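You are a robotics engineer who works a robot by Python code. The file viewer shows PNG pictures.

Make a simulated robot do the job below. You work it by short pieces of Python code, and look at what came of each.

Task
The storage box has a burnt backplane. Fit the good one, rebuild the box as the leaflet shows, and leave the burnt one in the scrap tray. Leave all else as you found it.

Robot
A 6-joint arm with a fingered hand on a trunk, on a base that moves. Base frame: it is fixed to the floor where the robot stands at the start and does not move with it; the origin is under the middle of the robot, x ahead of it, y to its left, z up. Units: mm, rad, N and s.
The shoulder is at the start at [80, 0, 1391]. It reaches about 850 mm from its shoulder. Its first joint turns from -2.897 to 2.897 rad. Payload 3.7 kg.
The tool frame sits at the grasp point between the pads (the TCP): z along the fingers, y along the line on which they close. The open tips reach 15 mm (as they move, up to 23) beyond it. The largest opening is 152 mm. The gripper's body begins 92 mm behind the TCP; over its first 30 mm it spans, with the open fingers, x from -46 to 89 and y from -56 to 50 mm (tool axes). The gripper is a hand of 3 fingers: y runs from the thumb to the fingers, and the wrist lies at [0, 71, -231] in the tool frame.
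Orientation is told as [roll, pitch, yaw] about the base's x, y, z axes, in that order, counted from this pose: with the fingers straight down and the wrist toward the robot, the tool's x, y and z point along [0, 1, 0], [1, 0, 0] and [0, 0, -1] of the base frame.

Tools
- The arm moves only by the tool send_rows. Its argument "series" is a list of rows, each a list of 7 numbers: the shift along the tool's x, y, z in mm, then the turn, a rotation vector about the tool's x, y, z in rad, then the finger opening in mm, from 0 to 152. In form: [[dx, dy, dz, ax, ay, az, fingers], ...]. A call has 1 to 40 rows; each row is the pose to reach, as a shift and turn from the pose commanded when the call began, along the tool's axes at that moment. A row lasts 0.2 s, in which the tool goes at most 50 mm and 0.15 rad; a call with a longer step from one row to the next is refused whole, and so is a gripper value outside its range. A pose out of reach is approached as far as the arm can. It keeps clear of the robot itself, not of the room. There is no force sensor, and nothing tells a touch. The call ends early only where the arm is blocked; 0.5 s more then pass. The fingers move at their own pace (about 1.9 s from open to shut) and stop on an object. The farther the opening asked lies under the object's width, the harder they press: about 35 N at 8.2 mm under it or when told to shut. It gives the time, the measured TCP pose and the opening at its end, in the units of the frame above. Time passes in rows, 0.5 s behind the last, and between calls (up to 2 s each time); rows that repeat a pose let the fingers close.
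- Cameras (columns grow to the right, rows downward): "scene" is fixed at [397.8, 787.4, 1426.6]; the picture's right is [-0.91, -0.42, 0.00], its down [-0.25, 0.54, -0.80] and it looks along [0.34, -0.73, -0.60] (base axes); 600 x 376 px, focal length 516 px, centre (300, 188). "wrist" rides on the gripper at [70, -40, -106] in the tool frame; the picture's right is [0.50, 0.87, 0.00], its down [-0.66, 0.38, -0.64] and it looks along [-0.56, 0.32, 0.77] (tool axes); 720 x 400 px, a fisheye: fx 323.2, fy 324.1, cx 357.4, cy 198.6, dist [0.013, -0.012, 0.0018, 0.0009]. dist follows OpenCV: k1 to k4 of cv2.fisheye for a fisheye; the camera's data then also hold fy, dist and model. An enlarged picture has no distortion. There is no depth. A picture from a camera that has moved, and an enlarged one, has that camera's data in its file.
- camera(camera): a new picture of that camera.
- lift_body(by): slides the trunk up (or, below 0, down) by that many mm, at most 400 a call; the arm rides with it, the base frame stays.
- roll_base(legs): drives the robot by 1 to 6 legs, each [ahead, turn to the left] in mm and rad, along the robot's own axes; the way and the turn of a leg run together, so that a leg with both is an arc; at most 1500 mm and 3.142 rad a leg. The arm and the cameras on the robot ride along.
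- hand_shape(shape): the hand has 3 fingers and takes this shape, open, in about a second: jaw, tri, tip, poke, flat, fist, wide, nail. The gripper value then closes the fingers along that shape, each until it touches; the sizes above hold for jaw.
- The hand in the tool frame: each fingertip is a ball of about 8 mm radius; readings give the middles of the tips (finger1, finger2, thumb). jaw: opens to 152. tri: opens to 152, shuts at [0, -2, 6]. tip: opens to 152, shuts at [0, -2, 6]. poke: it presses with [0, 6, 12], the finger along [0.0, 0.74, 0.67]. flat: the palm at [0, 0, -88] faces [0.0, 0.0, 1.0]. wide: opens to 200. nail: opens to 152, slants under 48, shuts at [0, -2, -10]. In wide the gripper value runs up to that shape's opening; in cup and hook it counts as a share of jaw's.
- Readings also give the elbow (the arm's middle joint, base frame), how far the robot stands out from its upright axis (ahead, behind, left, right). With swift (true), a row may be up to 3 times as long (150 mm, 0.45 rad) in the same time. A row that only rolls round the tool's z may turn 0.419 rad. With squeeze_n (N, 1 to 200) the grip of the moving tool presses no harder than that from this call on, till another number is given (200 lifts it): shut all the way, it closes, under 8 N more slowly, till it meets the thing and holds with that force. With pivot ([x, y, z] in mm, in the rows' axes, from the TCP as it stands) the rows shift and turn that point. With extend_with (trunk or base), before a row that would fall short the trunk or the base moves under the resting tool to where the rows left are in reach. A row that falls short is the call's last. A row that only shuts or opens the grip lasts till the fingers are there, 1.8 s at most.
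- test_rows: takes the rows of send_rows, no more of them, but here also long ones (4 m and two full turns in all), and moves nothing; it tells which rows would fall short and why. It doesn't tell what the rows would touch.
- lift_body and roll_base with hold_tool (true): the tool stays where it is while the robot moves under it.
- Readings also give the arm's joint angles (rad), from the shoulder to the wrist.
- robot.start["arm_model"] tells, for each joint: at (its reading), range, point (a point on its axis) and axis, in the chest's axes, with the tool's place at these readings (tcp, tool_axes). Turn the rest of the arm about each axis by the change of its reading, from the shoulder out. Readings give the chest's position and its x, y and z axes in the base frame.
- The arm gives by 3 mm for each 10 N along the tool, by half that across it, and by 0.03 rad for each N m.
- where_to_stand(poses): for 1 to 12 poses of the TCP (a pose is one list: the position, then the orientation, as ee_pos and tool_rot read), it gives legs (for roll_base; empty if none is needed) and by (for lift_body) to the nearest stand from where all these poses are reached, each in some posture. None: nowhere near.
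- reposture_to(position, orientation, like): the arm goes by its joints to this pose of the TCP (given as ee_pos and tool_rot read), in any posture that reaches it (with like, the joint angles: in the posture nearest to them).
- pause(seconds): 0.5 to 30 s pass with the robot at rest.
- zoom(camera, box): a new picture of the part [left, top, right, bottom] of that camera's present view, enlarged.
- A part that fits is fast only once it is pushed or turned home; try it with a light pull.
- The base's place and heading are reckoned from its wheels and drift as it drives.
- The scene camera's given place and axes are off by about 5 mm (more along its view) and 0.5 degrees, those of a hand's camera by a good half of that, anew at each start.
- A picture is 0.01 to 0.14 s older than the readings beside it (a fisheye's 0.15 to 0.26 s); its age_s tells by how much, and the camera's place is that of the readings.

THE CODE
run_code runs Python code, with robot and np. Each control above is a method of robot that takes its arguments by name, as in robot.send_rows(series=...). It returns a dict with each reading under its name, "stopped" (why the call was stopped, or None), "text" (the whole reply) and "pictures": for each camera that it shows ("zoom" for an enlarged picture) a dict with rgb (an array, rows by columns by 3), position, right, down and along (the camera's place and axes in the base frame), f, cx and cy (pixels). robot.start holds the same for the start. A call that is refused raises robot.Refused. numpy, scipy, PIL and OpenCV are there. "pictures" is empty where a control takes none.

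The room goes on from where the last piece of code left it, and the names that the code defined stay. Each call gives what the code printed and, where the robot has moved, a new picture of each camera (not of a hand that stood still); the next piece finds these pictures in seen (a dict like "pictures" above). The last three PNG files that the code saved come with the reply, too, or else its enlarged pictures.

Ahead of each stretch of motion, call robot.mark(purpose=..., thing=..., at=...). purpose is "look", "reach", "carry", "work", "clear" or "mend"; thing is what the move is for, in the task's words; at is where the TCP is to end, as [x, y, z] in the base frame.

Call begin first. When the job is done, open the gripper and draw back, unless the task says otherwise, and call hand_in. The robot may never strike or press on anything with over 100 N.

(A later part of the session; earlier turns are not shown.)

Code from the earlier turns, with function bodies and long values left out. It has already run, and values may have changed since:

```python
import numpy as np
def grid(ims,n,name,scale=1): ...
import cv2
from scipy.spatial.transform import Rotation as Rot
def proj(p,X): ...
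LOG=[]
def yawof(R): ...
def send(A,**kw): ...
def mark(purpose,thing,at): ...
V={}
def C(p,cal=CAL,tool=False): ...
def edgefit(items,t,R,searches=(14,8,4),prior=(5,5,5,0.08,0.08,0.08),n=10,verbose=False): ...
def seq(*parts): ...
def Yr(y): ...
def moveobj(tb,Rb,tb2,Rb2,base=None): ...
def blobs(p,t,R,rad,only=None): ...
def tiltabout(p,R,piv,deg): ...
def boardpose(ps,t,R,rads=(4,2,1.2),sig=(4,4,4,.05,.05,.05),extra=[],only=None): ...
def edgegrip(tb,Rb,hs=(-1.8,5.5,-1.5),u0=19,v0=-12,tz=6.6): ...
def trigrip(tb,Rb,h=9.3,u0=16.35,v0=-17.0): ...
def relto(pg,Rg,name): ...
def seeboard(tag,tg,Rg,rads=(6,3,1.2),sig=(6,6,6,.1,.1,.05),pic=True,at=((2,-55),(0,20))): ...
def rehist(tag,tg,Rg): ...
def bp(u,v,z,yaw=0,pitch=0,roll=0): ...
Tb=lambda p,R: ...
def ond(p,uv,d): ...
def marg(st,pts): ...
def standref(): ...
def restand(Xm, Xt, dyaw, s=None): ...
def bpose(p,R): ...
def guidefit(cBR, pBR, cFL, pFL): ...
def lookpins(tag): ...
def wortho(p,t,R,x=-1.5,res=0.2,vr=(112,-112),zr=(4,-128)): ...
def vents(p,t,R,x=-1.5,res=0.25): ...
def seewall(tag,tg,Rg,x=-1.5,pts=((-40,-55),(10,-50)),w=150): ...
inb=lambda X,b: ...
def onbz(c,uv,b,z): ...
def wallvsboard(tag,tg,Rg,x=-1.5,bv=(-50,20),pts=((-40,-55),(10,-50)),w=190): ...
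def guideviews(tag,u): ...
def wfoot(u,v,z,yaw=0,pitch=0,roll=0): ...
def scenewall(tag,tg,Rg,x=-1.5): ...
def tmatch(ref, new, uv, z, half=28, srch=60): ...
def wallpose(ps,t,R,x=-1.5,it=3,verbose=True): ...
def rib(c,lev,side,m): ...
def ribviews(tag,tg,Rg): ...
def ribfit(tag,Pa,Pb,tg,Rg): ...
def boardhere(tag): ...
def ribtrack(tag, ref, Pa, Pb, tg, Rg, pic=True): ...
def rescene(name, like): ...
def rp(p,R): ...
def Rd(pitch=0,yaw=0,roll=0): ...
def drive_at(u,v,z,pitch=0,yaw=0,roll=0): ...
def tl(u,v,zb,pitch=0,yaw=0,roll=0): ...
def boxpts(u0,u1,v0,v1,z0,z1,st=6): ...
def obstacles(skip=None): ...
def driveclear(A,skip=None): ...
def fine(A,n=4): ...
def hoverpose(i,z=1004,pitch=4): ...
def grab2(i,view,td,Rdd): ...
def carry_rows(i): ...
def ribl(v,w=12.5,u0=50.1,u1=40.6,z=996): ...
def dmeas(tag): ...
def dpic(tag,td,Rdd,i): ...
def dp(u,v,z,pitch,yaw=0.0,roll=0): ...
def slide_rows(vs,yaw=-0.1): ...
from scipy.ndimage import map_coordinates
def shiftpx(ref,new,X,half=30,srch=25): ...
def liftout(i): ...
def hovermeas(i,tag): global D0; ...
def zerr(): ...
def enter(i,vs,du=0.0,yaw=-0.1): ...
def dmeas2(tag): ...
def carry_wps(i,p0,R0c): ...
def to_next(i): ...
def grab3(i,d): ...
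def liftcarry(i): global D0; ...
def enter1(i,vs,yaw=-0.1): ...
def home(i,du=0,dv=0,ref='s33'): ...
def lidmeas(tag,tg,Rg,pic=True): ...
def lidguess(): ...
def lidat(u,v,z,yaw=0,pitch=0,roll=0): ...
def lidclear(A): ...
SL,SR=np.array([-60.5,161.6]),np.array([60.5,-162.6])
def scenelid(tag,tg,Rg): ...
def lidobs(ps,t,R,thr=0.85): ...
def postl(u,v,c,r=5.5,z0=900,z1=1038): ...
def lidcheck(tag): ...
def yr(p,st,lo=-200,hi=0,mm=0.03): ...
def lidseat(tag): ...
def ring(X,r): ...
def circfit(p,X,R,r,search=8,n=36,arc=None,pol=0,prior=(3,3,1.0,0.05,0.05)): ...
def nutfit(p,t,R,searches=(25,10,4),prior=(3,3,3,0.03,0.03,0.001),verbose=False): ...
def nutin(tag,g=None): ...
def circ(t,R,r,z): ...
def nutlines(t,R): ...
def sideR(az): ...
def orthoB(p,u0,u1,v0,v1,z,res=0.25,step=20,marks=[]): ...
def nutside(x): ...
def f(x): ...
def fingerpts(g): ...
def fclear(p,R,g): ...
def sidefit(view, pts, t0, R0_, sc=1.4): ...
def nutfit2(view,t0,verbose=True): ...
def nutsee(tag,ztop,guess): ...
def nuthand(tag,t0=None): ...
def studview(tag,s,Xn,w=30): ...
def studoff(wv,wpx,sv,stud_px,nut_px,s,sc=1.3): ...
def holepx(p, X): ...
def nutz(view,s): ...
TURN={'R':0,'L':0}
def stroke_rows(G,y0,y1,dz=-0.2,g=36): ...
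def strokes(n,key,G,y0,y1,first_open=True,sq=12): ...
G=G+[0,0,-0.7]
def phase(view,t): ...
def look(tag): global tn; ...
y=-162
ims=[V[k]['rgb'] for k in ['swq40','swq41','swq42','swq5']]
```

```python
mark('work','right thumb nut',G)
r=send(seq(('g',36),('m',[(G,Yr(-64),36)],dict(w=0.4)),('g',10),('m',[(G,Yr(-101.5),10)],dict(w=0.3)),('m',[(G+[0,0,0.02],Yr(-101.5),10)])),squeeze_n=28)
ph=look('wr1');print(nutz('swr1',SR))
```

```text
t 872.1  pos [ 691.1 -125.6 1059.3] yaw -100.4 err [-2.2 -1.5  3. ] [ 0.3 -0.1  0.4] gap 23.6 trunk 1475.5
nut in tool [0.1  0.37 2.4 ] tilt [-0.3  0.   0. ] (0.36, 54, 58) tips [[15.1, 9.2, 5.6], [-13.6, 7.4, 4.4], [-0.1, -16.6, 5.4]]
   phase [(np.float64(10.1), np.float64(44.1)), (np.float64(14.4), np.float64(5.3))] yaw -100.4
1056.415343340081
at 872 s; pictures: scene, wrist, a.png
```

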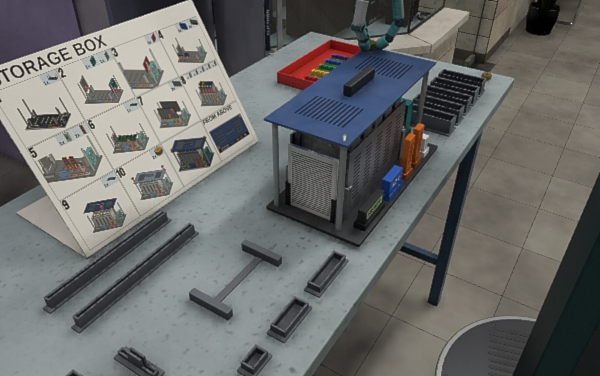

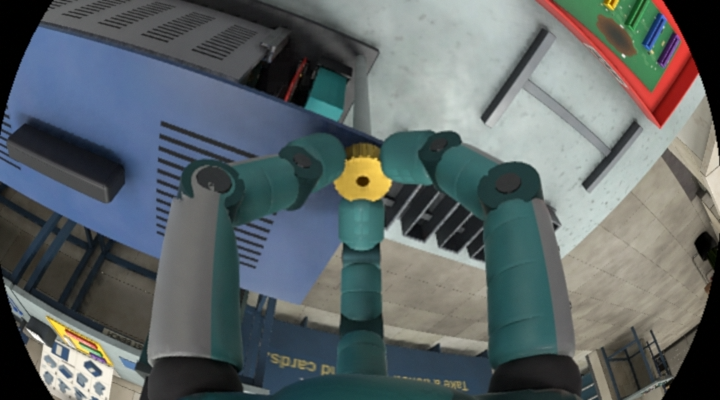

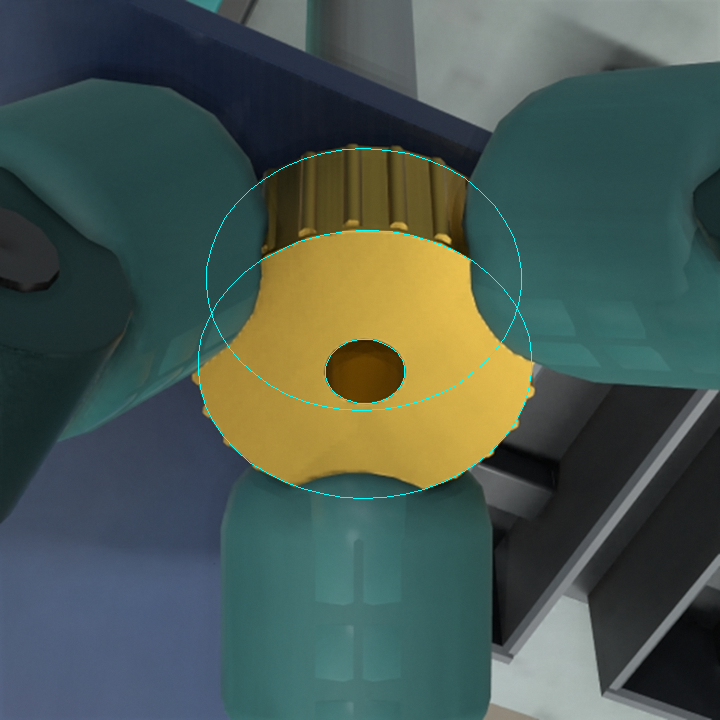

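```python
r=send(seq(('m',[(G,Yr(-123),10)],dict(w=0.2)),('m',[(G+[0,0,0.02],Yr(-123),10)])),squeeze_n=28)
ph=look('wr2');print(nutz('swr2',SR))
grid([V[k]['rgb'] for k in ['swq40','swr1','swq41','swr2']],2,'b.png',1.0)
```

```text
t 873.4  pos [ 691.3 -125.5 1059.3] yaw -122.0 err [-2.  -1.4  3. ] [0.1 0.1 0.3] gap 23.6 trunk 1475.5
nut in tool [0.07 0.26 2.3 ] tilt [-0.   0.4 -0. ] (0.39, 53, 60) tips [[15.1, 9.2, 5.6], [-14.9, 8.2, 3.8], [-0.1, -16.6, 5.4]]
   phase [(np.float64(9.2), np.float64(27.7)), (np.float64(11.2), np.float64(2.9))] yaw -122.0
1056.415343340081
at 873 s; pictures: scene, wrist, a.png, b.png
```

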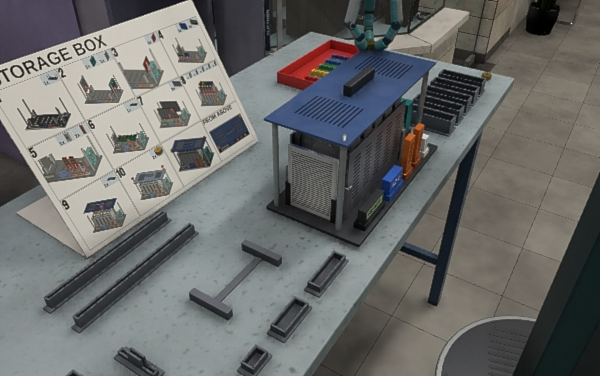

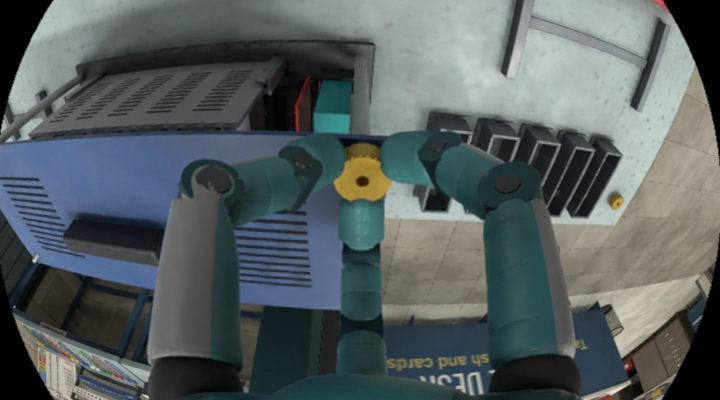

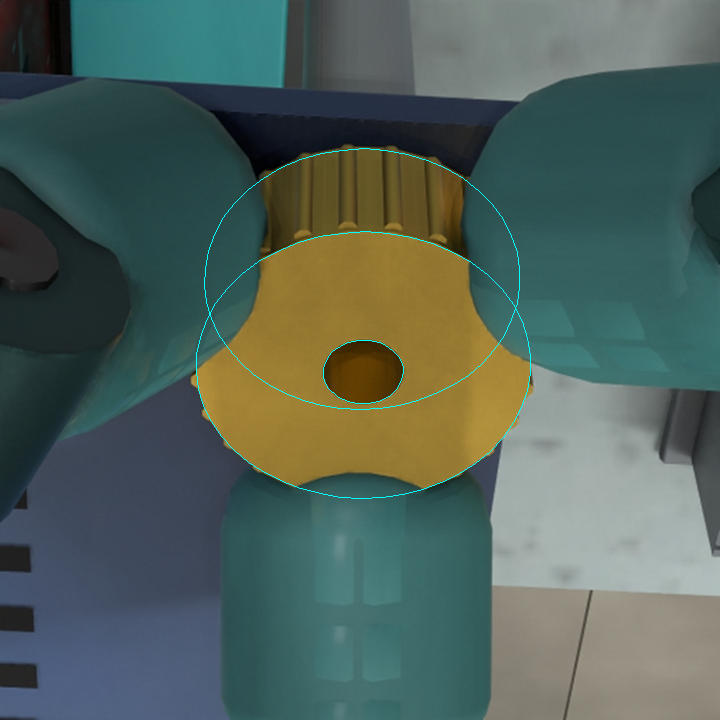

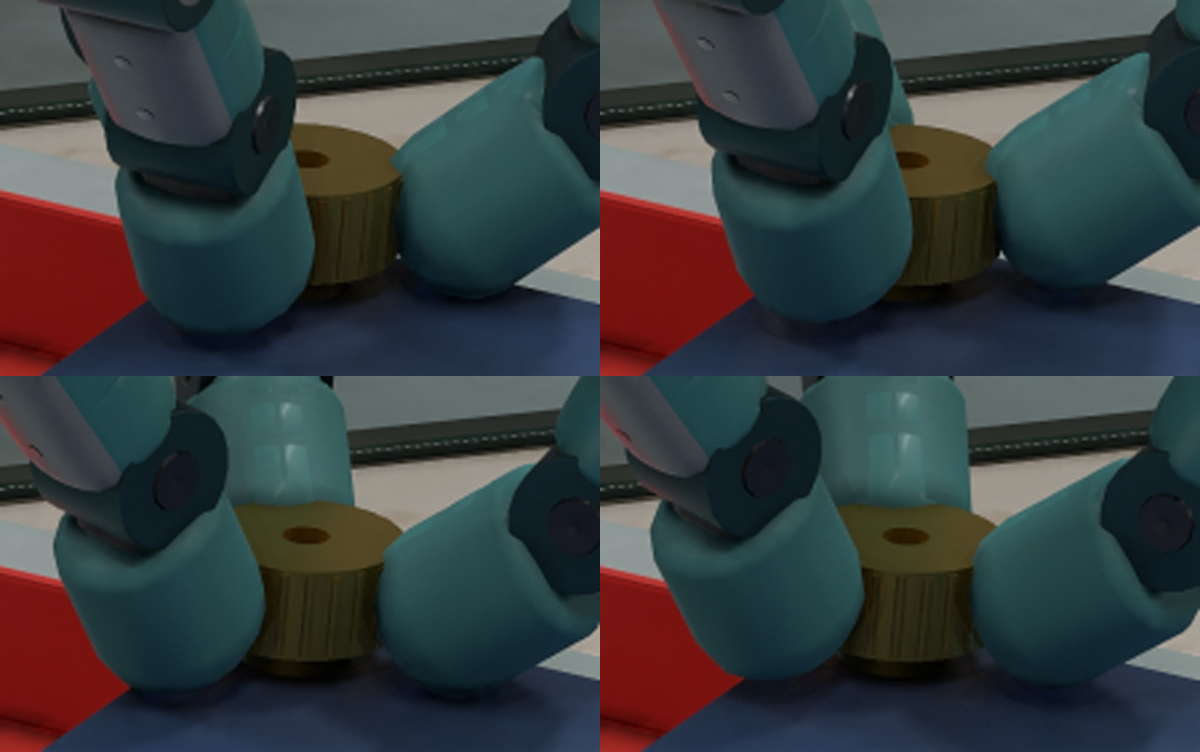

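```python
from scipy.ndimage import gaussian_filter
def nut_t(tag):
    p=C(tag,tool=True)
    def poly(r,n,keep=lambda a:True): 
        a=np.linspace(0,2*np.pi,n+1);return [((r*np.cos(x),r*np.sin(x),0),(r*np.cos(y),r*np.sin(y),0)) for x,y in zip(a,a[1:]) if keep(np.degrees((x+y)/2))]
    rim=poly(12.05,96,lambda a:min(abs((a-k+180)%360-180) for k in (90,210,330))<22)
    best_=None
    for z0 in (0,1,2.5):
        t,R,e=edgefit([(p,poly(2.87,24))],np.array([0,0,z0*1.]),np.eye(3),searches=(20,8,4),prior=(3,3,0.02,0.001,0.001,0.001),n=1)
        t,R,e=edgefit([(p,poly(2.87,24)+rim)],t,np.eye(3),searches=(6,4,3),prior=(3,3,3,0.05,0.05,0.001),n=1)
        if best_ is None or (e[1],-e[0])>(best_[1][1],-best_[1][0]): best_=(t,e)
    return best_[0]
def topimg(tag,t=None,n=360,Rm=13):
    p=C(tag,tool=True);t=nut_t(tag) if t is None else t
    x=np.linspace(-Rm,Rm,n);X,Y=np.meshgrid(x,x);uv=proj(p,t+np.c_[X.ravel(),Y.ravel(),np.zeros(n*n)])-0.5
    im=np.stack([map_coordinates(p['rgb'][...,k].astype(float),[uv[:,1],uv[:,0]],order=1).reshape(n,n) for k in range(3)],2)
    r=np.hypot(X,Y);m=(r>3.4)&(r<11.3)&(im[...,0]>im[...,2]+40)
    m=cv2.erode(m.astype(np.uint8),np.ones((9,9),np.uint8))>0
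    g=np.log(im[...,:2].sum(2)+1)
    f=lambda s:gaussian_filter(g*m,s)/np.maximum(gaussian_filter(m*1.,s),1e-3)
    return (f(2.5)-f(12))*m,m
TI={k:topimg(k) for k in ['wq40','wq41','wq42','wq5','wr1','wr2']}
grid([np.repeat(np.clip(128+v[0]*9000,0,255).astype(np.uint8)[...,None],3,2) for v in TI.values()],3,'a.png',1.2)
def rotcorr(a,b):
    (A_,ma),(B_,mb)=TI[a],TI[b];n=len(A_);out=[]
    A_=np.clip(A_,-0.01,0.01);B_=np.clip(B_,-0.01,0.01)
    for d in np.arange(-180,180,1.):
        M=cv2.getRotationMatrix2D(((n-1)/2,(n-1)/2),d,1);Ar=cv2.warpAffine(A_,M,(n,n));mr=cv2.warpAffine(ma*1.,M,(n,n))>0.99
        mm=mr&mb;out.append(np.corrcoef(Ar[mm],B_[mm])[0,1])
    out=np.array(out);i=np.argsort(-out);pk=[j for j in i if out[j]>=out[(j-1)%360] and out[j]>=out[(j+1)%360]][:3]
    print(a,b,[(j-180,round(out[j],2)) for j in pk])
ks=list(TI)
for a,b in zip(ks,ks[1:]): rotcorr(a,b)
```

```text
wq40 wq41 [(np.int64(148), np.float64(0.08)), (np.int64(105), np.float64(0.07)), (np.int64(114), np.float64(0.06))]
wq41 wq42 [(np.int64(-171), np.float64(0.06)), (np.int64(-13), np.float64(0.02)), (np.int64(-4), np.float64(0.02))]
wq42 wq5 [(np.int64(2), np.float64(0.32)), (np.int64(-22), np.float64(0.32)), (np.int64(0), np.float64(0.32))]
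wq5 wr1 [(np.int64(-128), np.float64(0.31)), (np.int64(-133), np.float64(0.31)), (np.int64(-160), np.float64(0.24))]
wr1 wr2 [(np.int64(169), np.float64(0.23)), (np.int64(1), np.float64(0.13)), (np.int64(58), np.float64(0.11))]
at 873 s; pictures: a.png
```

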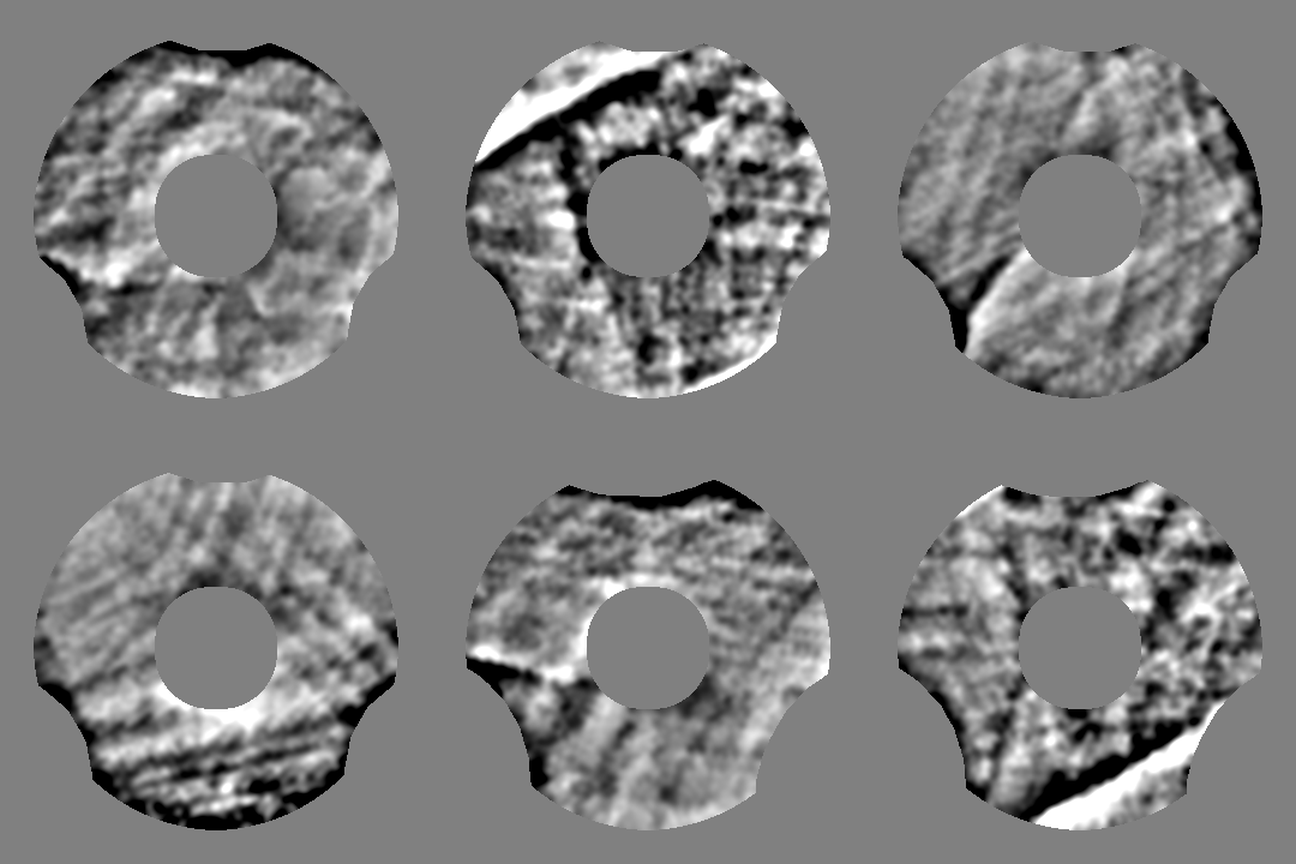

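```python
for i,y in enumerate((-133,-144,-162)):
    r=send(seq(('m',[(G,Yr(y),10)],dict(w=0.2)),('m',[(G+[0,0,0.02],Yr(y),10)])),squeeze_n=28)
    ph=look('wr3%d'%i);print(nutz('swr3%d'%i,SR))
grid([V[k]['rgb'][120:520,160:560] for k in ['wr1','wr2','wr30','wr31','wr32']],3,'b.png',1.2)
```

```text
t 874.3  pos [ 691.4 -125.5 1059.3] yaw -131.8 err [-1.9 -1.4  3. ] [0.2 0.1 0.4] gap 23.6 trunk 1475.5
nut in tool [0.02 0.26 2.32] tilt [-0.1  0.5  0. ] (0.39, 55, 60) tips [[15.1, 9.2, 5.6], [-14.9, 8.2, 3.8], [-0.1, -16.6, 5.4]]
   phase [(np.float64(8.5), np.float64(33.9)), (np.float64(9.8), np.float64(3.4))] yaw -131.8
1056.3843640060024
t 875.2  pos [ 691.5 -125.5 1059.3] yaw -142.7 err [-1.8 -1.4  3. ] [0.1 0.  0.6] gap 23.6 trunk 1475.5
nut in tool [-0.04  0.35  2.4 ] tilt [-0.   0.2  0. ] (0.35, 55, 59) tips [[15.1, 9.2, 5.6], [-14.9, 8.2, 3.8], [-0.1, -16.6, 5.4]]
   phase [(np.float64(7.9), np.float64(46.3)), (np.float64(7.0), np.float64(3.4))] yaw -142.7
1056.3843640060024
t 876.5  pos [ 692.4 -125.9 1058.4] yaw -160.5 err [-0.9 -1.8  2.1] [0.  0.  0.7] gap 23.6 trunk 1475.5
nut in tool [-0.22  0.36  2.51] tilt [ 0.1 -0.1  0. ] (0.33, 56, 59) tips [[15.1, 9.2, 5.6], [-15.6, 8.5, 5.3], [-0.1, -16.6, 5.4]]
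   phase [(np.float64(6.9), np.float64(65.6)), (np.float64(5.3), np.float64(5.8))] yaw -160.5
1056.44632267416
at 876 s; pictures: scene, wrist, a.png, b.png
```

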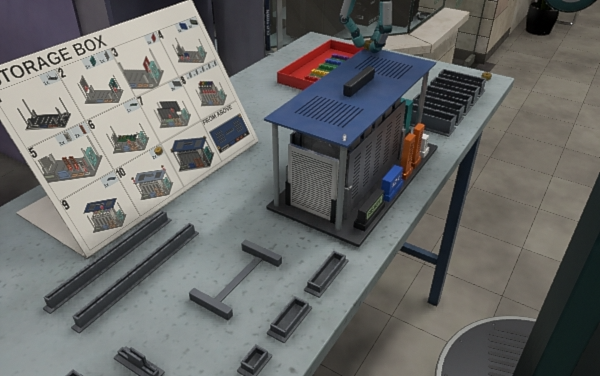

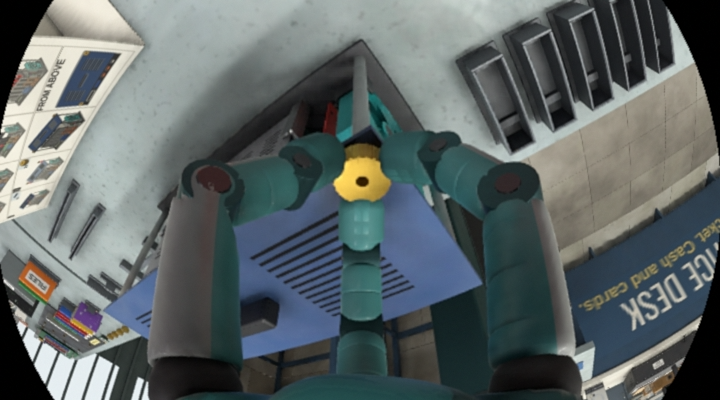

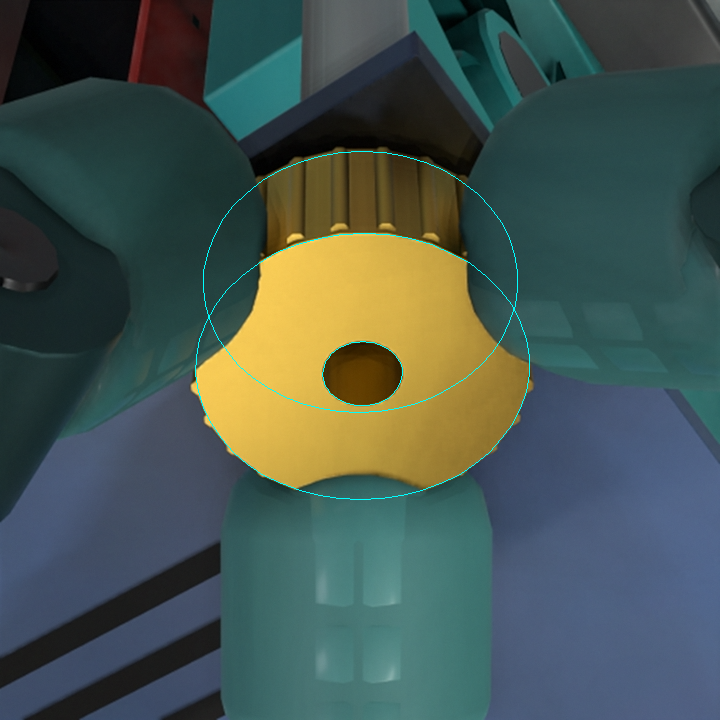

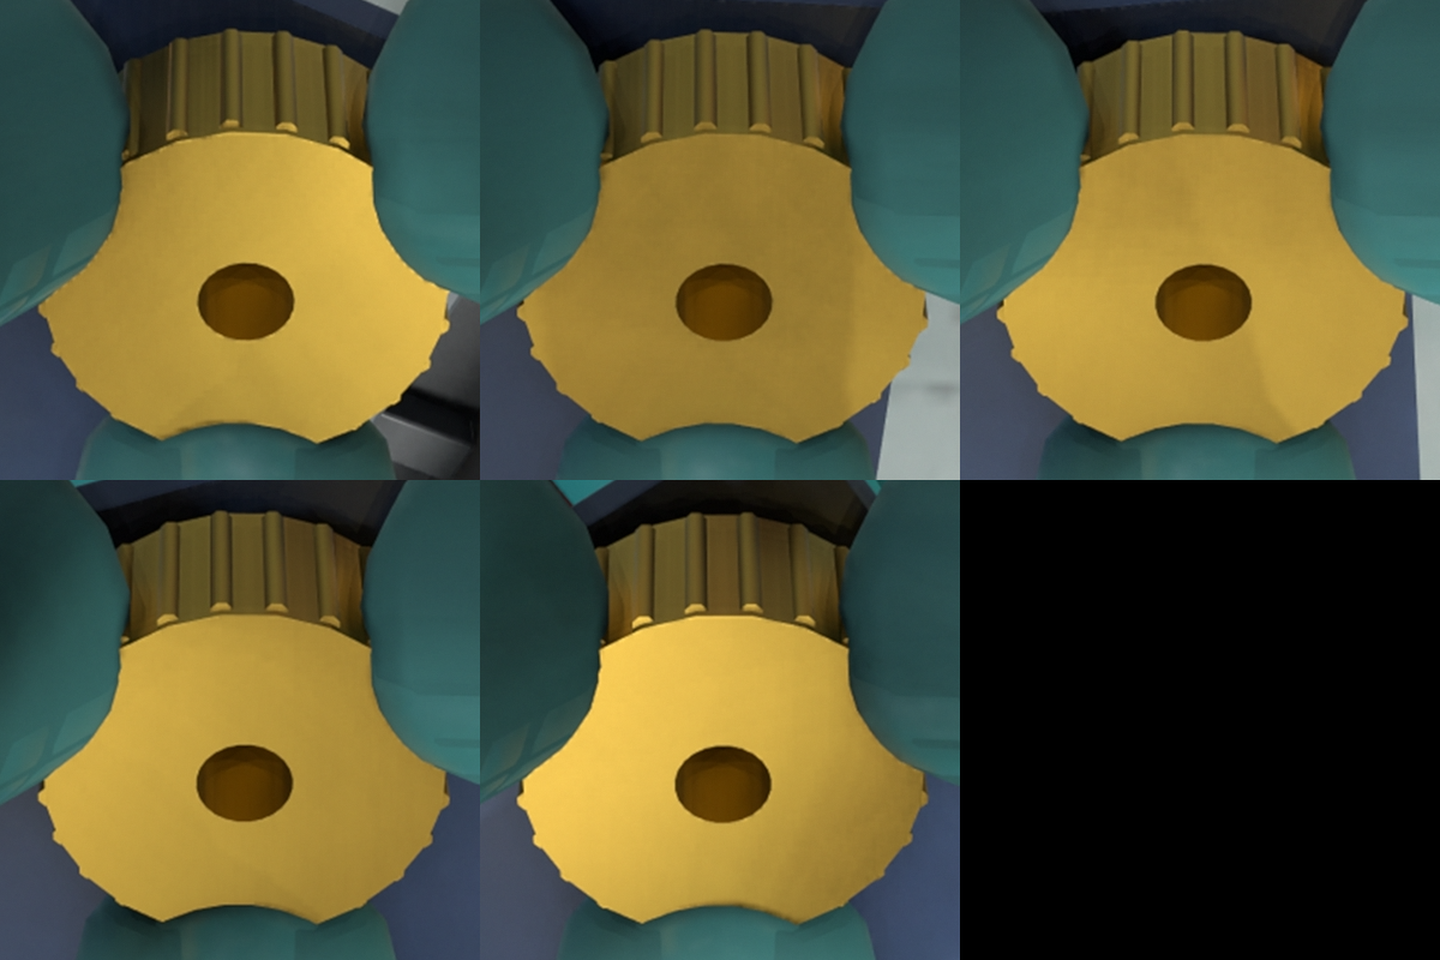

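```python
TURN['R']+=98
for e in LOG[:48]:
    print(e[0],e[1],'yaw',round(yawof(e[4]),1),'err',(e[1]-e[3]).round(1),np.degrees(Rot.from_matrix(e[2]@e[4].T).as_rotvec()).round(2))
print([(k,V[k]['t']) for k in V if V[k].get('t',1e9)<140])
print('---')
for e in LOG[-30:]:
    print(e[0],e[1],'yaw',round(yawof(e[4]),1),'err',(e[1]-e[3]).round(1),np.degrees(Rot.from_matrix(e[2]@e[4].T).as_rotvec()).round(2))
```

```text
1.6 [ 432.   415.9 1115.9] yaw 0.0 err [ 0.   0.5 -0.7] [ 0.06 -0.   -0.06]
4.6 [ 585.4  216.  1135. ] yaw -75.0 err [0.4 1.  0. ] [-0.04  0.17 -0.11]
16.6 [ 583.1  218.5 1133.8] yaw -75.0 err [-1.9  3.5 -1.2] [-0.02  0.06  0.4 ]
19.0 [ 598.4  197.9 1129.2] yaw -128.0 err [-0.6  0.6  1.2] [ 0.09 -0.07 -0.17]
20.1 [ 599.1  198.3 1086.1] yaw -128.0 err [0.1 1.  0.1] [ 0.    0.   -0.06]
23.1 [ 598.2  198.4 1058. ] yaw -128.0 err [ 0.3 -0.9 -1.5] [-0.06  0.2   0.  ]
25.4 [ 599.   197.9 1058.6] yaw -58.0 err [ 1.1 -1.4 -1.2] [-0.21  0.01 -0.04]
26.5 [ 599.4  198.2 1059.6] yaw -58.0 err [ 1.5 -1.1 -4.9] [-0.38  0.17 -0.21]
29.6 [ 598.2  198.9 1061.8] yaw -128.0 err [ 0.6 -0.9  1.8] [-0.07 -0.09  0.06]
32.6 [ 599.3  198.8 1059.9] yaw -57.0 err [ 1.9 -1.1 -1.1] [-0.03 -0.16  0.22]
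37.5 [ 599.8  198.5 1060.3] yaw -57.0 err [ 2.4 -1.4 -1.4] [ 0.08 -0.22  0.22]
42.3 [ 598.8  197.9 1060. ] yaw -57.0 err [ 0.4 -1.2 -1.8] [ 0.01 -0.13  0.05]
46.9 [ 598.8  198.  1059.8] yaw -57.0 err [ 0.4 -1.1 -2.1] [0.11 0.14 0.16]
51.7 [ 598.7  198.3 1060.3] yaw -57.0 err [ 0.3 -0.8 -1.7] [-0.05 -0.24  0.11]
56.5 [ 598.5  198.2 1060.2] yaw -57.0 err [ 0.1 -0.9 -2. ] [-0.03 -0.16  0.05]
61.3 [ 599.   198.3 1060.4] yaw -57.0 err [ 0.6 -0.8 -1.9] [-0.01  0.13  0.05]
66.2 [ 599.5  198.9 1062. ] yaw -57.0 err [ 1.1 -0.2 -0.5] [-0.09  0.14  0.05]
70.8 [ 599.9  198.9 1061.6] yaw -57.0 err [ 1.5 -0.2 -1. ] [-0.14  0.11  0.05]
75.4 [ 598.8  200.2 1060.4] yaw -57.0 err [ 0.4  1.1 -2.4] [-0.24  0.05  0.11]
80.3 [ 598.9  199.9 1061.9] yaw -57.0 err [ 0.5  0.8 -1. ] [ 0.17 -0.16  0.33]
85.1 [ 599.3  199.7 1061.9] yaw -57.0 err [ 0.9  0.6 -1.2] [-0.18 -0.05  0.28]
89.9 [ 599.4  199.5 1061.5] yaw -57.0 err [ 1.   0.4 -1.7] [-0.22  0.13  0.11]
94.7 [ 599.2  199.6 1062. ] yaw -57.0 err [ 0.8  0.5 -1.4] [-0.01  0.13  0.11]
99.5 [ 597.8  198.4 1063.5] yaw -57.0 err [-0.6 -0.7 -0. ] [-0.11  0.06 -0.01]
100.2 [ 600.1  200.3 1064.4] yaw -57.0 err [ 1.7  1.2 -3.1] [-0.25  0.18 -0.12]
104.6 [ 599.4  198.3 1061.5] yaw -57.0 err [ 0.7 -0.8 -1.5] [-0.12  0.4   0.11]
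109.0 [ 599.4  200.1 1062.8] yaw -57.0 err [ 0.7  1.  -0.4] [ 0.05  0.03 -0.01]
113.5 [ 599.3  200.1 1062.5] yaw -57.0 err [ 0.6  1.  -0.9] [-0.13 -0.01  0.16]
118.2 [ 599.1  199.6 1062.3] yaw -57.0 err [ 0.4  0.5 -1.2] [-0.03 -0.16  0.05]
122.8 [ 599.   197.1 1065.8] yaw -57.0 err [ 0.3 -2.   2.1] [0.13 0.01 0.05]
128.6 [ 494.1 -526.6  931.7] yaw -165.0 err [-0.9 -1.6  1.7] [ 0.23 -0.18  0.1 ]
130.7 [ 491.2 -524.2  876.5] yaw -165.0 err [ 1.2 -0.2 -0.1] [ 0.11 -0.21  0.1 ]
132.2 [ 490.4 -523.2  876. ] yaw -165.0 err [ 0.4  0.8 -0.6] [ 0.23 -0.18  0.1 ]
133.3 [ 489.7 -523.3  915. ] yaw -165.0 err [-0.3  0.7 -1.6] [ 0.23 -0.18  0.1 ]
136.5 [ 683.5 -136.6 1088.2] yaw -160.0 err [ 0.9 -0.4  0.2] [-0.44  0.21 -0.14]
138.7 [ 684.2 -135.8 1057.1] yaw -161.0 err [ 0.8 -0.9 -1.9] [-0.14 -0.29 -0.23]
141.1 [ 682.8 -135.1 1057.3] yaw -60.0 err [-0.6 -0.2 -2.2] [0.23 0.07 0.18]
146.5 [ 680.9 -135.6 1059.3] yaw -59.0 err [-2.5 -0.4 -1.5] [ 0.05  0.36 -0.01]
152.1 [ 680.8 -134.6 1056.5] yaw -59.0 err [-1.9  1.2 -4.7] [-0.12  0.2   0.1 ]
157.5 [ 681.8 -136.  1058.4] yaw -59.0 err [-0.9 -0.2 -3. ] [0.26 0.02 0.27]
162.9 [ 681.6 -136.  1058.9] yaw -59.0 err [-1.1 -0.2 -2.8] [0.33 0.33 0.16]
168.1 [ 682.  -136.2 1058.9] yaw -59.0 err [-0.7 -0.4 -3. ] [0.32 0.13 0.04]
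173.3 [ 681.1 -136.2 1058.9] yaw -59.0 err [-1.6 -0.4 -3.2] [ 0.19  0.25 -0.13]
178.7 [ 683.1 -134.3 1058.9] yaw -59.0 err [ 0.4  1.5 -3.4] [0.16 0.3  0.21]
184.1 [ 682.1 -136.1 1060.1] yaw -59.0 err [-0.6 -0.3 -2.4] [0.32 0.13 0.1 ]
189.4 [ 682.6 -136.1 1060.4] yaw -59.0 err [-0.1 -0.3 -2.4] [0.24 0.28 0.04]
194.7 [ 682.5 -136.6 1060. ] yaw -59.0 err [-0.2 -0.8 -3. ] [ 0.06 -0.1   0.16]
200.0 [ 681.  -135.1 1061.1] yaw -59.0 err [-1.7  0.7 -2.1] [ 0.09  0.19 -0.19]
[('w1full', 4.6), ('s_hold', 4.6), ('s_lid', 4.6), ('w1nut', 4.6), ('w1tray', 4.6), ('w1b', 4.6), ('w1c', 4.6), ('s1', 0), ('s2', 0), ('s3', 0), ('w0a', 0), ('w0b', 0), ('w2nut', 16.6), ('w3nut', 20.1), ('s3nut', 20.1), ('w3slot', 20.1), ('w3brd', 20.1), ('w3hand', 20.1), ('w3f', 20.1), ('w4nut', 23.1), ('s4nut', 23.1), ('w5nut', 25.4), ('s5nut', 25.4), ('w6nut', 26.5), ('s6nut', 26.5), ('w6z', 26.5), ('w7nut', 29.6), ('s7nut', 29.6), ('w8nut', 32.6), ('s8nut', 32.6), ('w9nut', 99.5), ('s10', 100.2), ('w10', 100.2), ('w11', 128.6), ('w11h', 128.6), ('s11h', 128.6), ('w11full', 128.6), ('s11stud', 128.6), ('w12', 130.7), ('s12', 130.7), ('w13', 133.3), ('s13', 133.3), ('w14', 136.5), ('s14', 136.5), ('w14h', 136.5), ('w14l', 136.5), ('s14l', 136.5), ('s15', 138.7), ('w15', 138.7)]
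---
776.0 [ 692.1 -125.3 1067.9] yaw -131.3 err [-1.9 -2.8  1.6] [-0.04  0.04 -0.16]
777.2 [ 690.7 -126.5 1063.3] yaw -131.3 err [-3.6 -3.   1.3] [-0.04  0.04 -0.16]
778.3 [ 692.1 -125.8 1059.5] yaw -131.3 err [-2.2 -2.3  2.8] [ 0.04 -0.04 -0.22]
779.4 [ 692.  -126.1 1059.3] yaw -161.3 err [-1.7 -2.   2.3] [0.29 0.04 0.16]
782.2 [ 691.  -124.9 1057.4] yaw -59.3 err [-2.7 -0.8  0.4] [0.1  0.06 0.32]
785.0 [ 690.7 -126.2 1057.3] yaw -161.3 err [-2.6 -2.1 -0.2] [ 0.13 -0.02  0.1 ]
791.3 [ 691.1 -125.9 1058.4] yaw -161.3 err [-2.2 -1.8  0.9] [ 0.14  0.11 -0.01]
796.9 [ 691.1 -126.3 1060.7] yaw -161.3 err [-2.2 -2.2  3.2] [ 0.24 -0.16  0.1 ]
802.3 [ 690.7 -126.  1057.9] yaw -161.3 err [-2.6 -1.9  0.9] [ 0.07 -0.04  0.16]
808.1 [ 690.8 -125.7 1057.8] yaw -161.3 err [-2.5 -1.6  0.8] [ 0.07 -0.04  0.1 ]
813.7 [ 691.1 -125.7 1057.8] yaw -161.3 err [-2.2 -1.6  0.8] [ 0.04 -0.29 -0.13]
819.4 [ 691.3 -125.9 1058.3] yaw -161.3 err [-2.  -1.8  1.3] [-0.02 -0.13  0.05]
825.2 [ 691.5 -125.5 1059.6] yaw -161.3 err [-1.8 -1.4  2.6] [-0.02 -0.13  0.16]
830.7 [ 691.8 -126.4 1058.1] yaw -161.3 err [-1.5 -2.3  1.8] [ 0.11 -0.14  0.16]
836.3 [ 691.4 -126.7 1058.8] yaw -161.3 err [-1.9 -2.6  2.5] [-0.05 -0.2  -0.07]
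841.8 [ 691. -127. 1059.] yaw -161.3 err [-2.3 -2.9  2.7] [ 0.34  0.06 -0.01]
847.2 [ 691.5 -126.7 1057.7] yaw -161.3 err [-1.8 -2.6  1.4] [ 0.2   0.13 -0.01]
852.7 [ 691.1 -126.7 1057.9] yaw -161.3 err [-2.2 -2.6  1.6] [0.   0.   0.05]
856.8 [ 690.9 -125.9 1057.3] yaw -59.3 err [-2.4 -1.8  1. ] [ 0.01 -0.13 -0.03]
859.3 [ 691.3 -125.7 1057.3] yaw -161.3 err [-2.  -1.6  1. ] [-0.12 -0.35  0.27]
862.6 [ 691.5 -125.7 1057.4] yaw -74.3 err [-1.8 -1.6  1.1] [ 0.04  0.07 -0.09]
863.8 [ 691.7 -125.8 1057.6] yaw -96.3 err [-1.6 -1.7  1.3] [0.14 0.22 0.19]
865.3 [ 691.6 -126.1 1057.8] yaw -118.3 err [-1.7 -2.   1.5] [ 0.15 -0.08  0.13]
866.3 [ 691.6 -126.2 1057.7] yaw -140.3 err [-1.7 -2.1  1.4] [-0.05 -0.12  0.24]
867.4 [ 691.5 -126.7 1057.9] yaw -161.3 err [-1.8 -2.6  1.6] [0.2  0.13 0.33]
872.1 [ 691.1 -125.6 1059.3] yaw -100.8 err [-2.2 -1.5  3. ] [ 0.27 -0.11  0.39]
873.4 [ 691.3 -125.5 1059.3] yaw -122.3 err [-2.  -1.4  3. ] [0.14 0.12 0.29]
874.3 [ 691.4 -125.5 1059.3] yaw -132.3 err [-1.9 -1.4  3. ] [0.2  0.05 0.44]
875.2 [ 691.5 -125.5 1059.3] yaw -143.3 err [-1.8 -1.4  3. ] [0.13 0.02 0.55]
876.5 [ 692.4 -125.9 1058.4] yaw -161.3 err [-0.9 -1.8  2.1] [0.   0.   0.73]
at 876 s; pictures: none, as the robot has not moved
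```

```python
r=send(seq(('g',36),('m',[(G+[0,0,0.02],Yr(-162),36)]),('m',[(G,Yr(-162),36)])))
ph=look('wr4');print(nutz('swr4',SR))
grid([V[k]['rgb'] for k in ['swr32','swr4']],2,'b.png',1.2)
```

```text
t 878.6  pos [ 691.6 -127.2 1057.4] yaw -161.2 err [-1.7 -3.1  1.1] [-0.2  0.1  0.1] gap 36.9 trunk 1476.0
nut in tool [-1.12 -0.11  3.07] tilt [0.1 0.  0. ] (0.32, 55, 60) tips [[21.4, 12.7, 5.9], [-22.1, 12.4, 6.3], [-0.3, -26.6, 5.9]]
   phase [(np.float64(5.6), np.float64(69.5)), (np.float64(2.1), np.float64(3.9))] yaw -161.2
1056.5082813423178
at 879 s; pictures: scene, wrist, a.png, b.png
```

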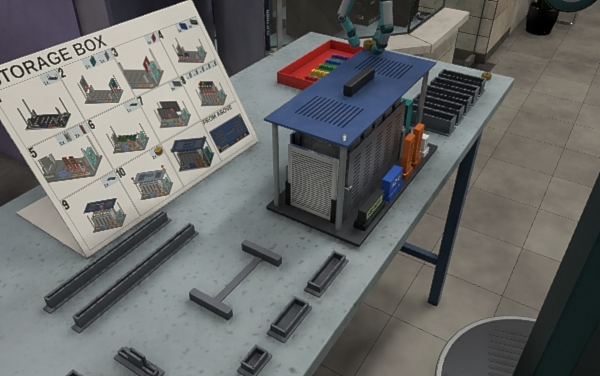

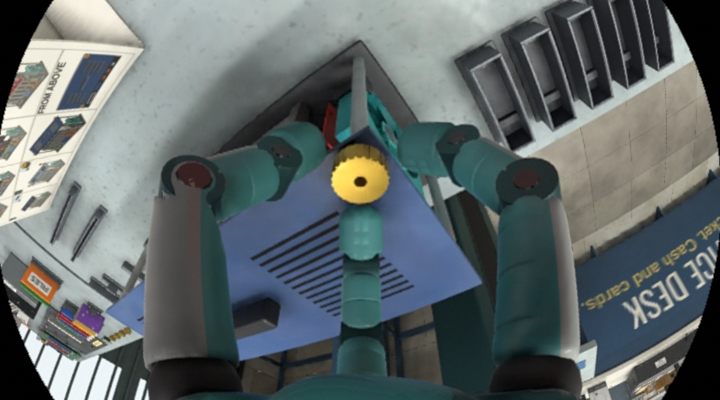

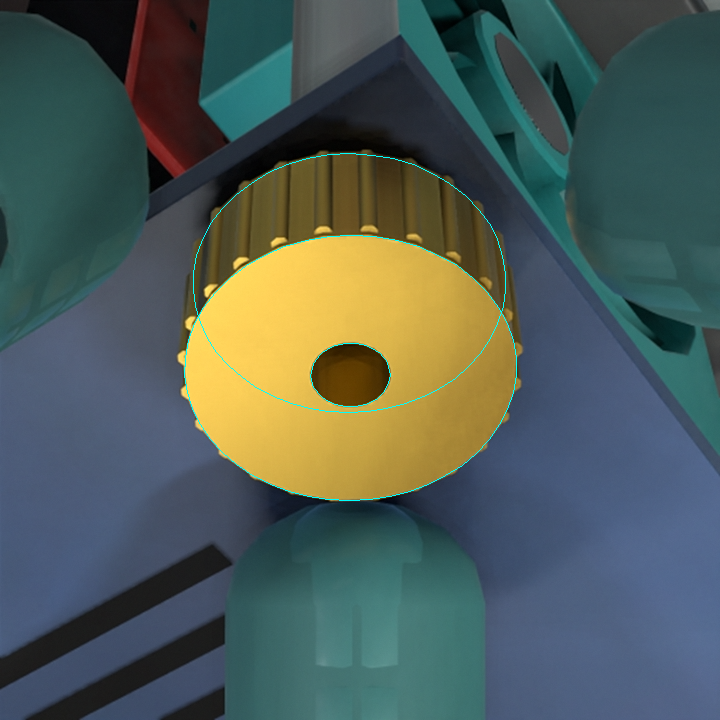

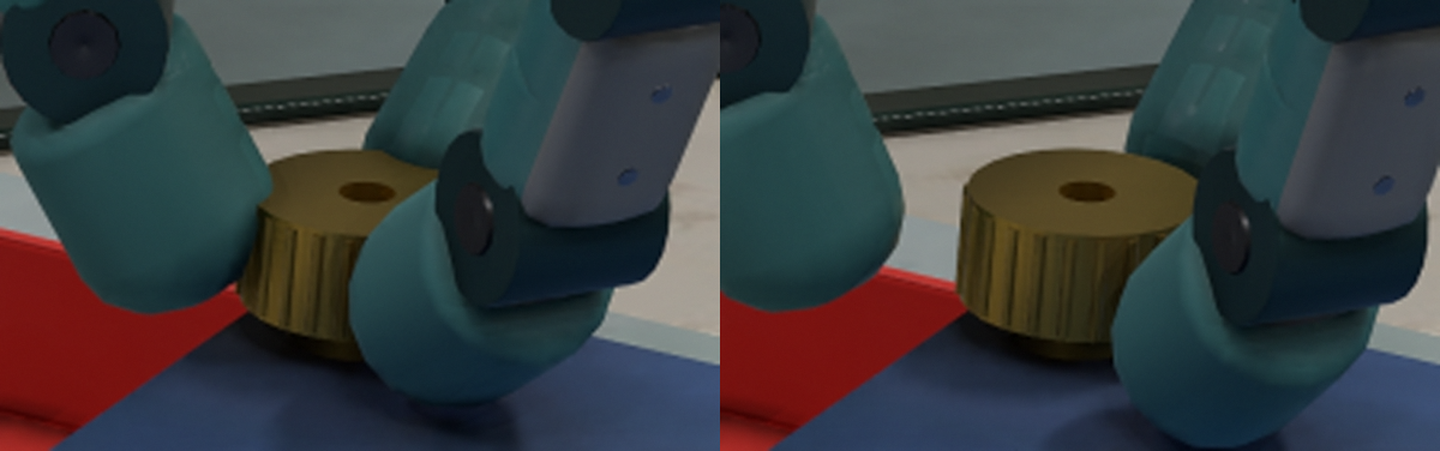

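```python
r=send(seq(('m',[(G,Yr(-94),36)],dict(w=0.4)),('g',10),('m',[(G,Yr(-116),10)],dict(w=0.25)),('m',[(G+[0,0,0.02],Yr(-116),10)])),squeeze_n=28)
ph=look('wr5');print(nutz('swr5',SR))
r=send(seq(('m',[(G,Yr(-138),10)],dict(w=0.2)),('m',[(G+[0,0,0.02],Yr(-138),10)])),squeeze_n=28)
ph=look('wr6');print(nutz('swr6',SR))
grid([V[k]['rgb'] for k in ['swr2','swr5','swr31','swr6']],2,'b.png',1.0)
```

```text
t 881.7  pos [ 691.4 -125.9 1056.3] yaw -114.5 err [-1.9 -1.8 -0. ] [0.2 0.2 0.8] gap 23.2 trunk 1476.0
nut in tool [-0.54  0.64  0.67] tilt [ 0.   0.2 -0. ] (0.45, 55, 59) tips [[15.1, 9.5, 4.8], [-14.7, 9.1, 5.5], [0.5, -17.0, 4.4]]
   phase [(np.float64(7.1), np.float64(27.3)), (np.float64(9.8), np.float64(5.1))] yaw -114.5
1056.3843640060024
t 883.1  pos [ 691.4 -125.9 1056.5] yaw -136.5 err [-1.9 -1.8  0.2] [0.1 0.2 0.7] gap 23.2 trunk 1476.0
nut in tool [-0.29  0.55  0.36] tilt [ 0.2  0.3 -0. ] (0.35, 57, 60) tips [[15.1, 9.5, 4.8], [-14.7, 9.1, 5.5], [0.5, -17.0, 4.4]]
   phase [(np.float64(5.6), np.float64(32.2)), (np.float64(8.1), np.float64(4.0))] yaw -136.5
1056.3843640060024
at 883 s; pictures: scene, wrist, a.png, b.png
```

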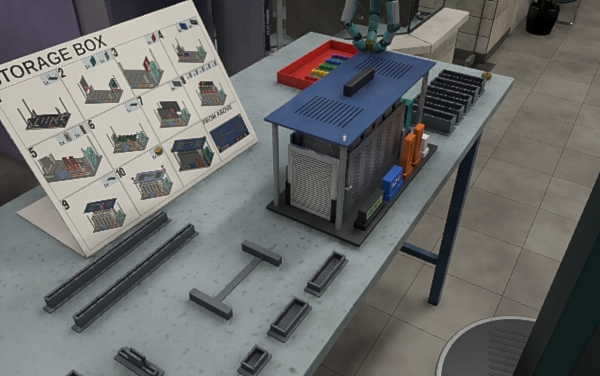

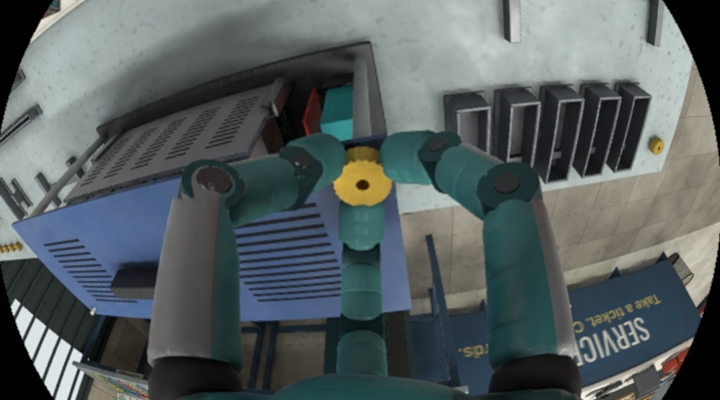

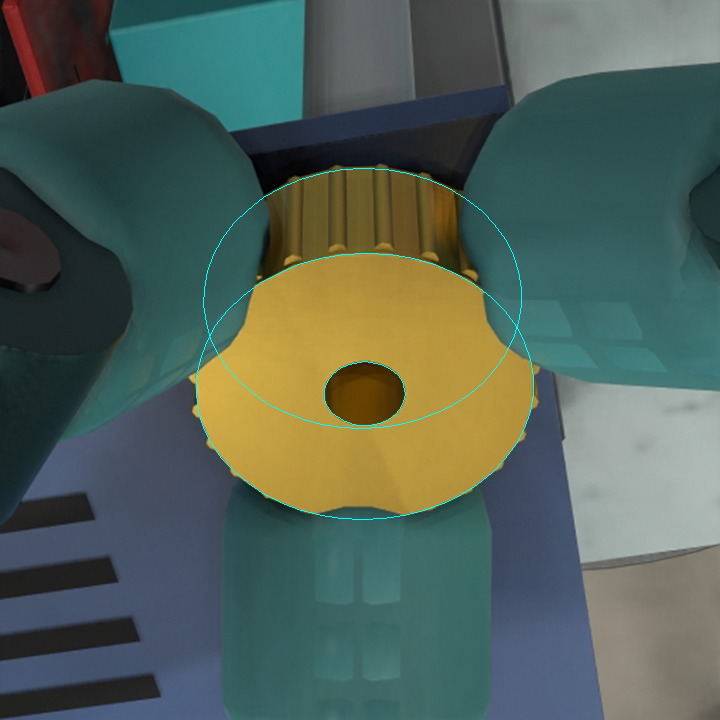

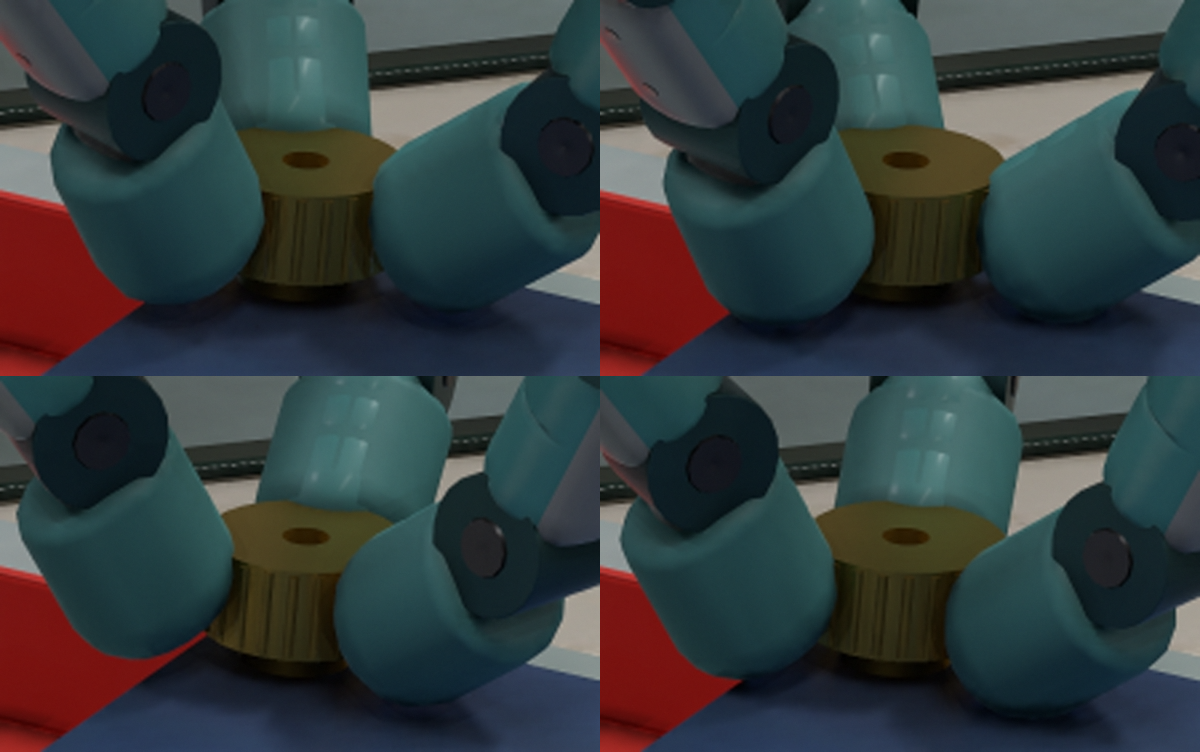

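```python
TURN['R']+=44
def holeprofile(tag):
    p=C(tag,tool=True);t=nut_t(tag);g=p['rgb'].astype(np.float32)[...,:2].sum(2)
    a=np.radians(np.arange(0,360,2.));rr=np.arange(2.2,3.6,0.02);out=[]
    for x in a:
        uv=proj(p,t+np.c_[rr*np.cos(x),rr*np.sin(x),0*rr])-0.5;s_=map_coordinates(g,[uv[:,1],uv[:,0]],order=1)
        lo,hi=s_[:8].mean(),s_[-8:].mean();out.append(rr[-1]-0.02*np.clip((s_-lo)/(hi-lo),0,1).sum())
    out=np.array(out);F=np.fft.rfft(out-out.mean())/len(out)*2
    return F
for k in ['wq40','wq41','wq42','wq5','wr1','wr2','wr30','wr31','wr32','wr4','wr5','wr6']:
    F=holeprofile(k);i=np.argsort(-np.abs(F[6:50]))[:3]+6
    print(k,'yaw',round(yawof(V[k]['tcp'][1]),1),[(int(n),round(float(abs(F[n])),3),round(float(-np.degrees(np.angle(F[n]))/n%(360/n)),1)) for n in i])
grid([cv2.resize(V[k]['rgb'][300:450,280:430],None,fx=3,fy=3,interpolation=cv2.INTER_CUBIC) for k in ['wr31','wr32','wr4','wr5','wr6']],3,'a.png',1.0)
```

```text
wq40 yaw -96.1 [(11, 0.008, 20.2), (24, 0.007, 8.4), (9, 0.006, 29.4)]
wq41 yaw -118.1 [(24, 0.009, 7.8), (7, 0.007, 22.5), (19, 0.006, 0.5)]
wq42 yaw -140.0 [(24, 0.008, 7.5), (6, 0.003, 25.4), (11, 0.003, 18.9)]
wq5 yaw -160.9 [(24, 0.01, 7.0), (11, 0.006, 18.5), (9, 0.004, 30.1)]
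wr1 yaw -100.4 [(24, 0.009, 10.0), (10, 0.006, 24.9), (17, 0.005, 2.4)]
wr2 yaw -122.0 [(24, 0.01, 9.9), (14, 0.005, 7.0), (16, 0.005, 6.1)]
wr30 yaw -131.8 [(24, 0.01, 8.6), (6, 0.005, 28.4), (11, 0.002, 22.1)]
wr31 yaw -142.7 [(24, 0.009, 7.8), (11, 0.003, 19.7), (9, 0.003, 26.0)]
wr32 yaw -160.5 [(24, 0.011, 7.1), (14, 0.005, 8.1), (6, 0.004, 30.9)]
wr4 yaw -161.2 [(24, 0.011, 5.6), (7, 0.005, 19.2), (14, 0.004, 9.1)]
wr5 yaw -114.5 [(24, 0.01, 6.6), (11, 0.008, 17.6), (7, 0.006, 24.5)]
wr6 yaw -136.5 [(24, 0.008, 5.3), (7, 0.004, 21.5), (6, 0.004, 27.6)]
at 883 s; pictures: a.png
```

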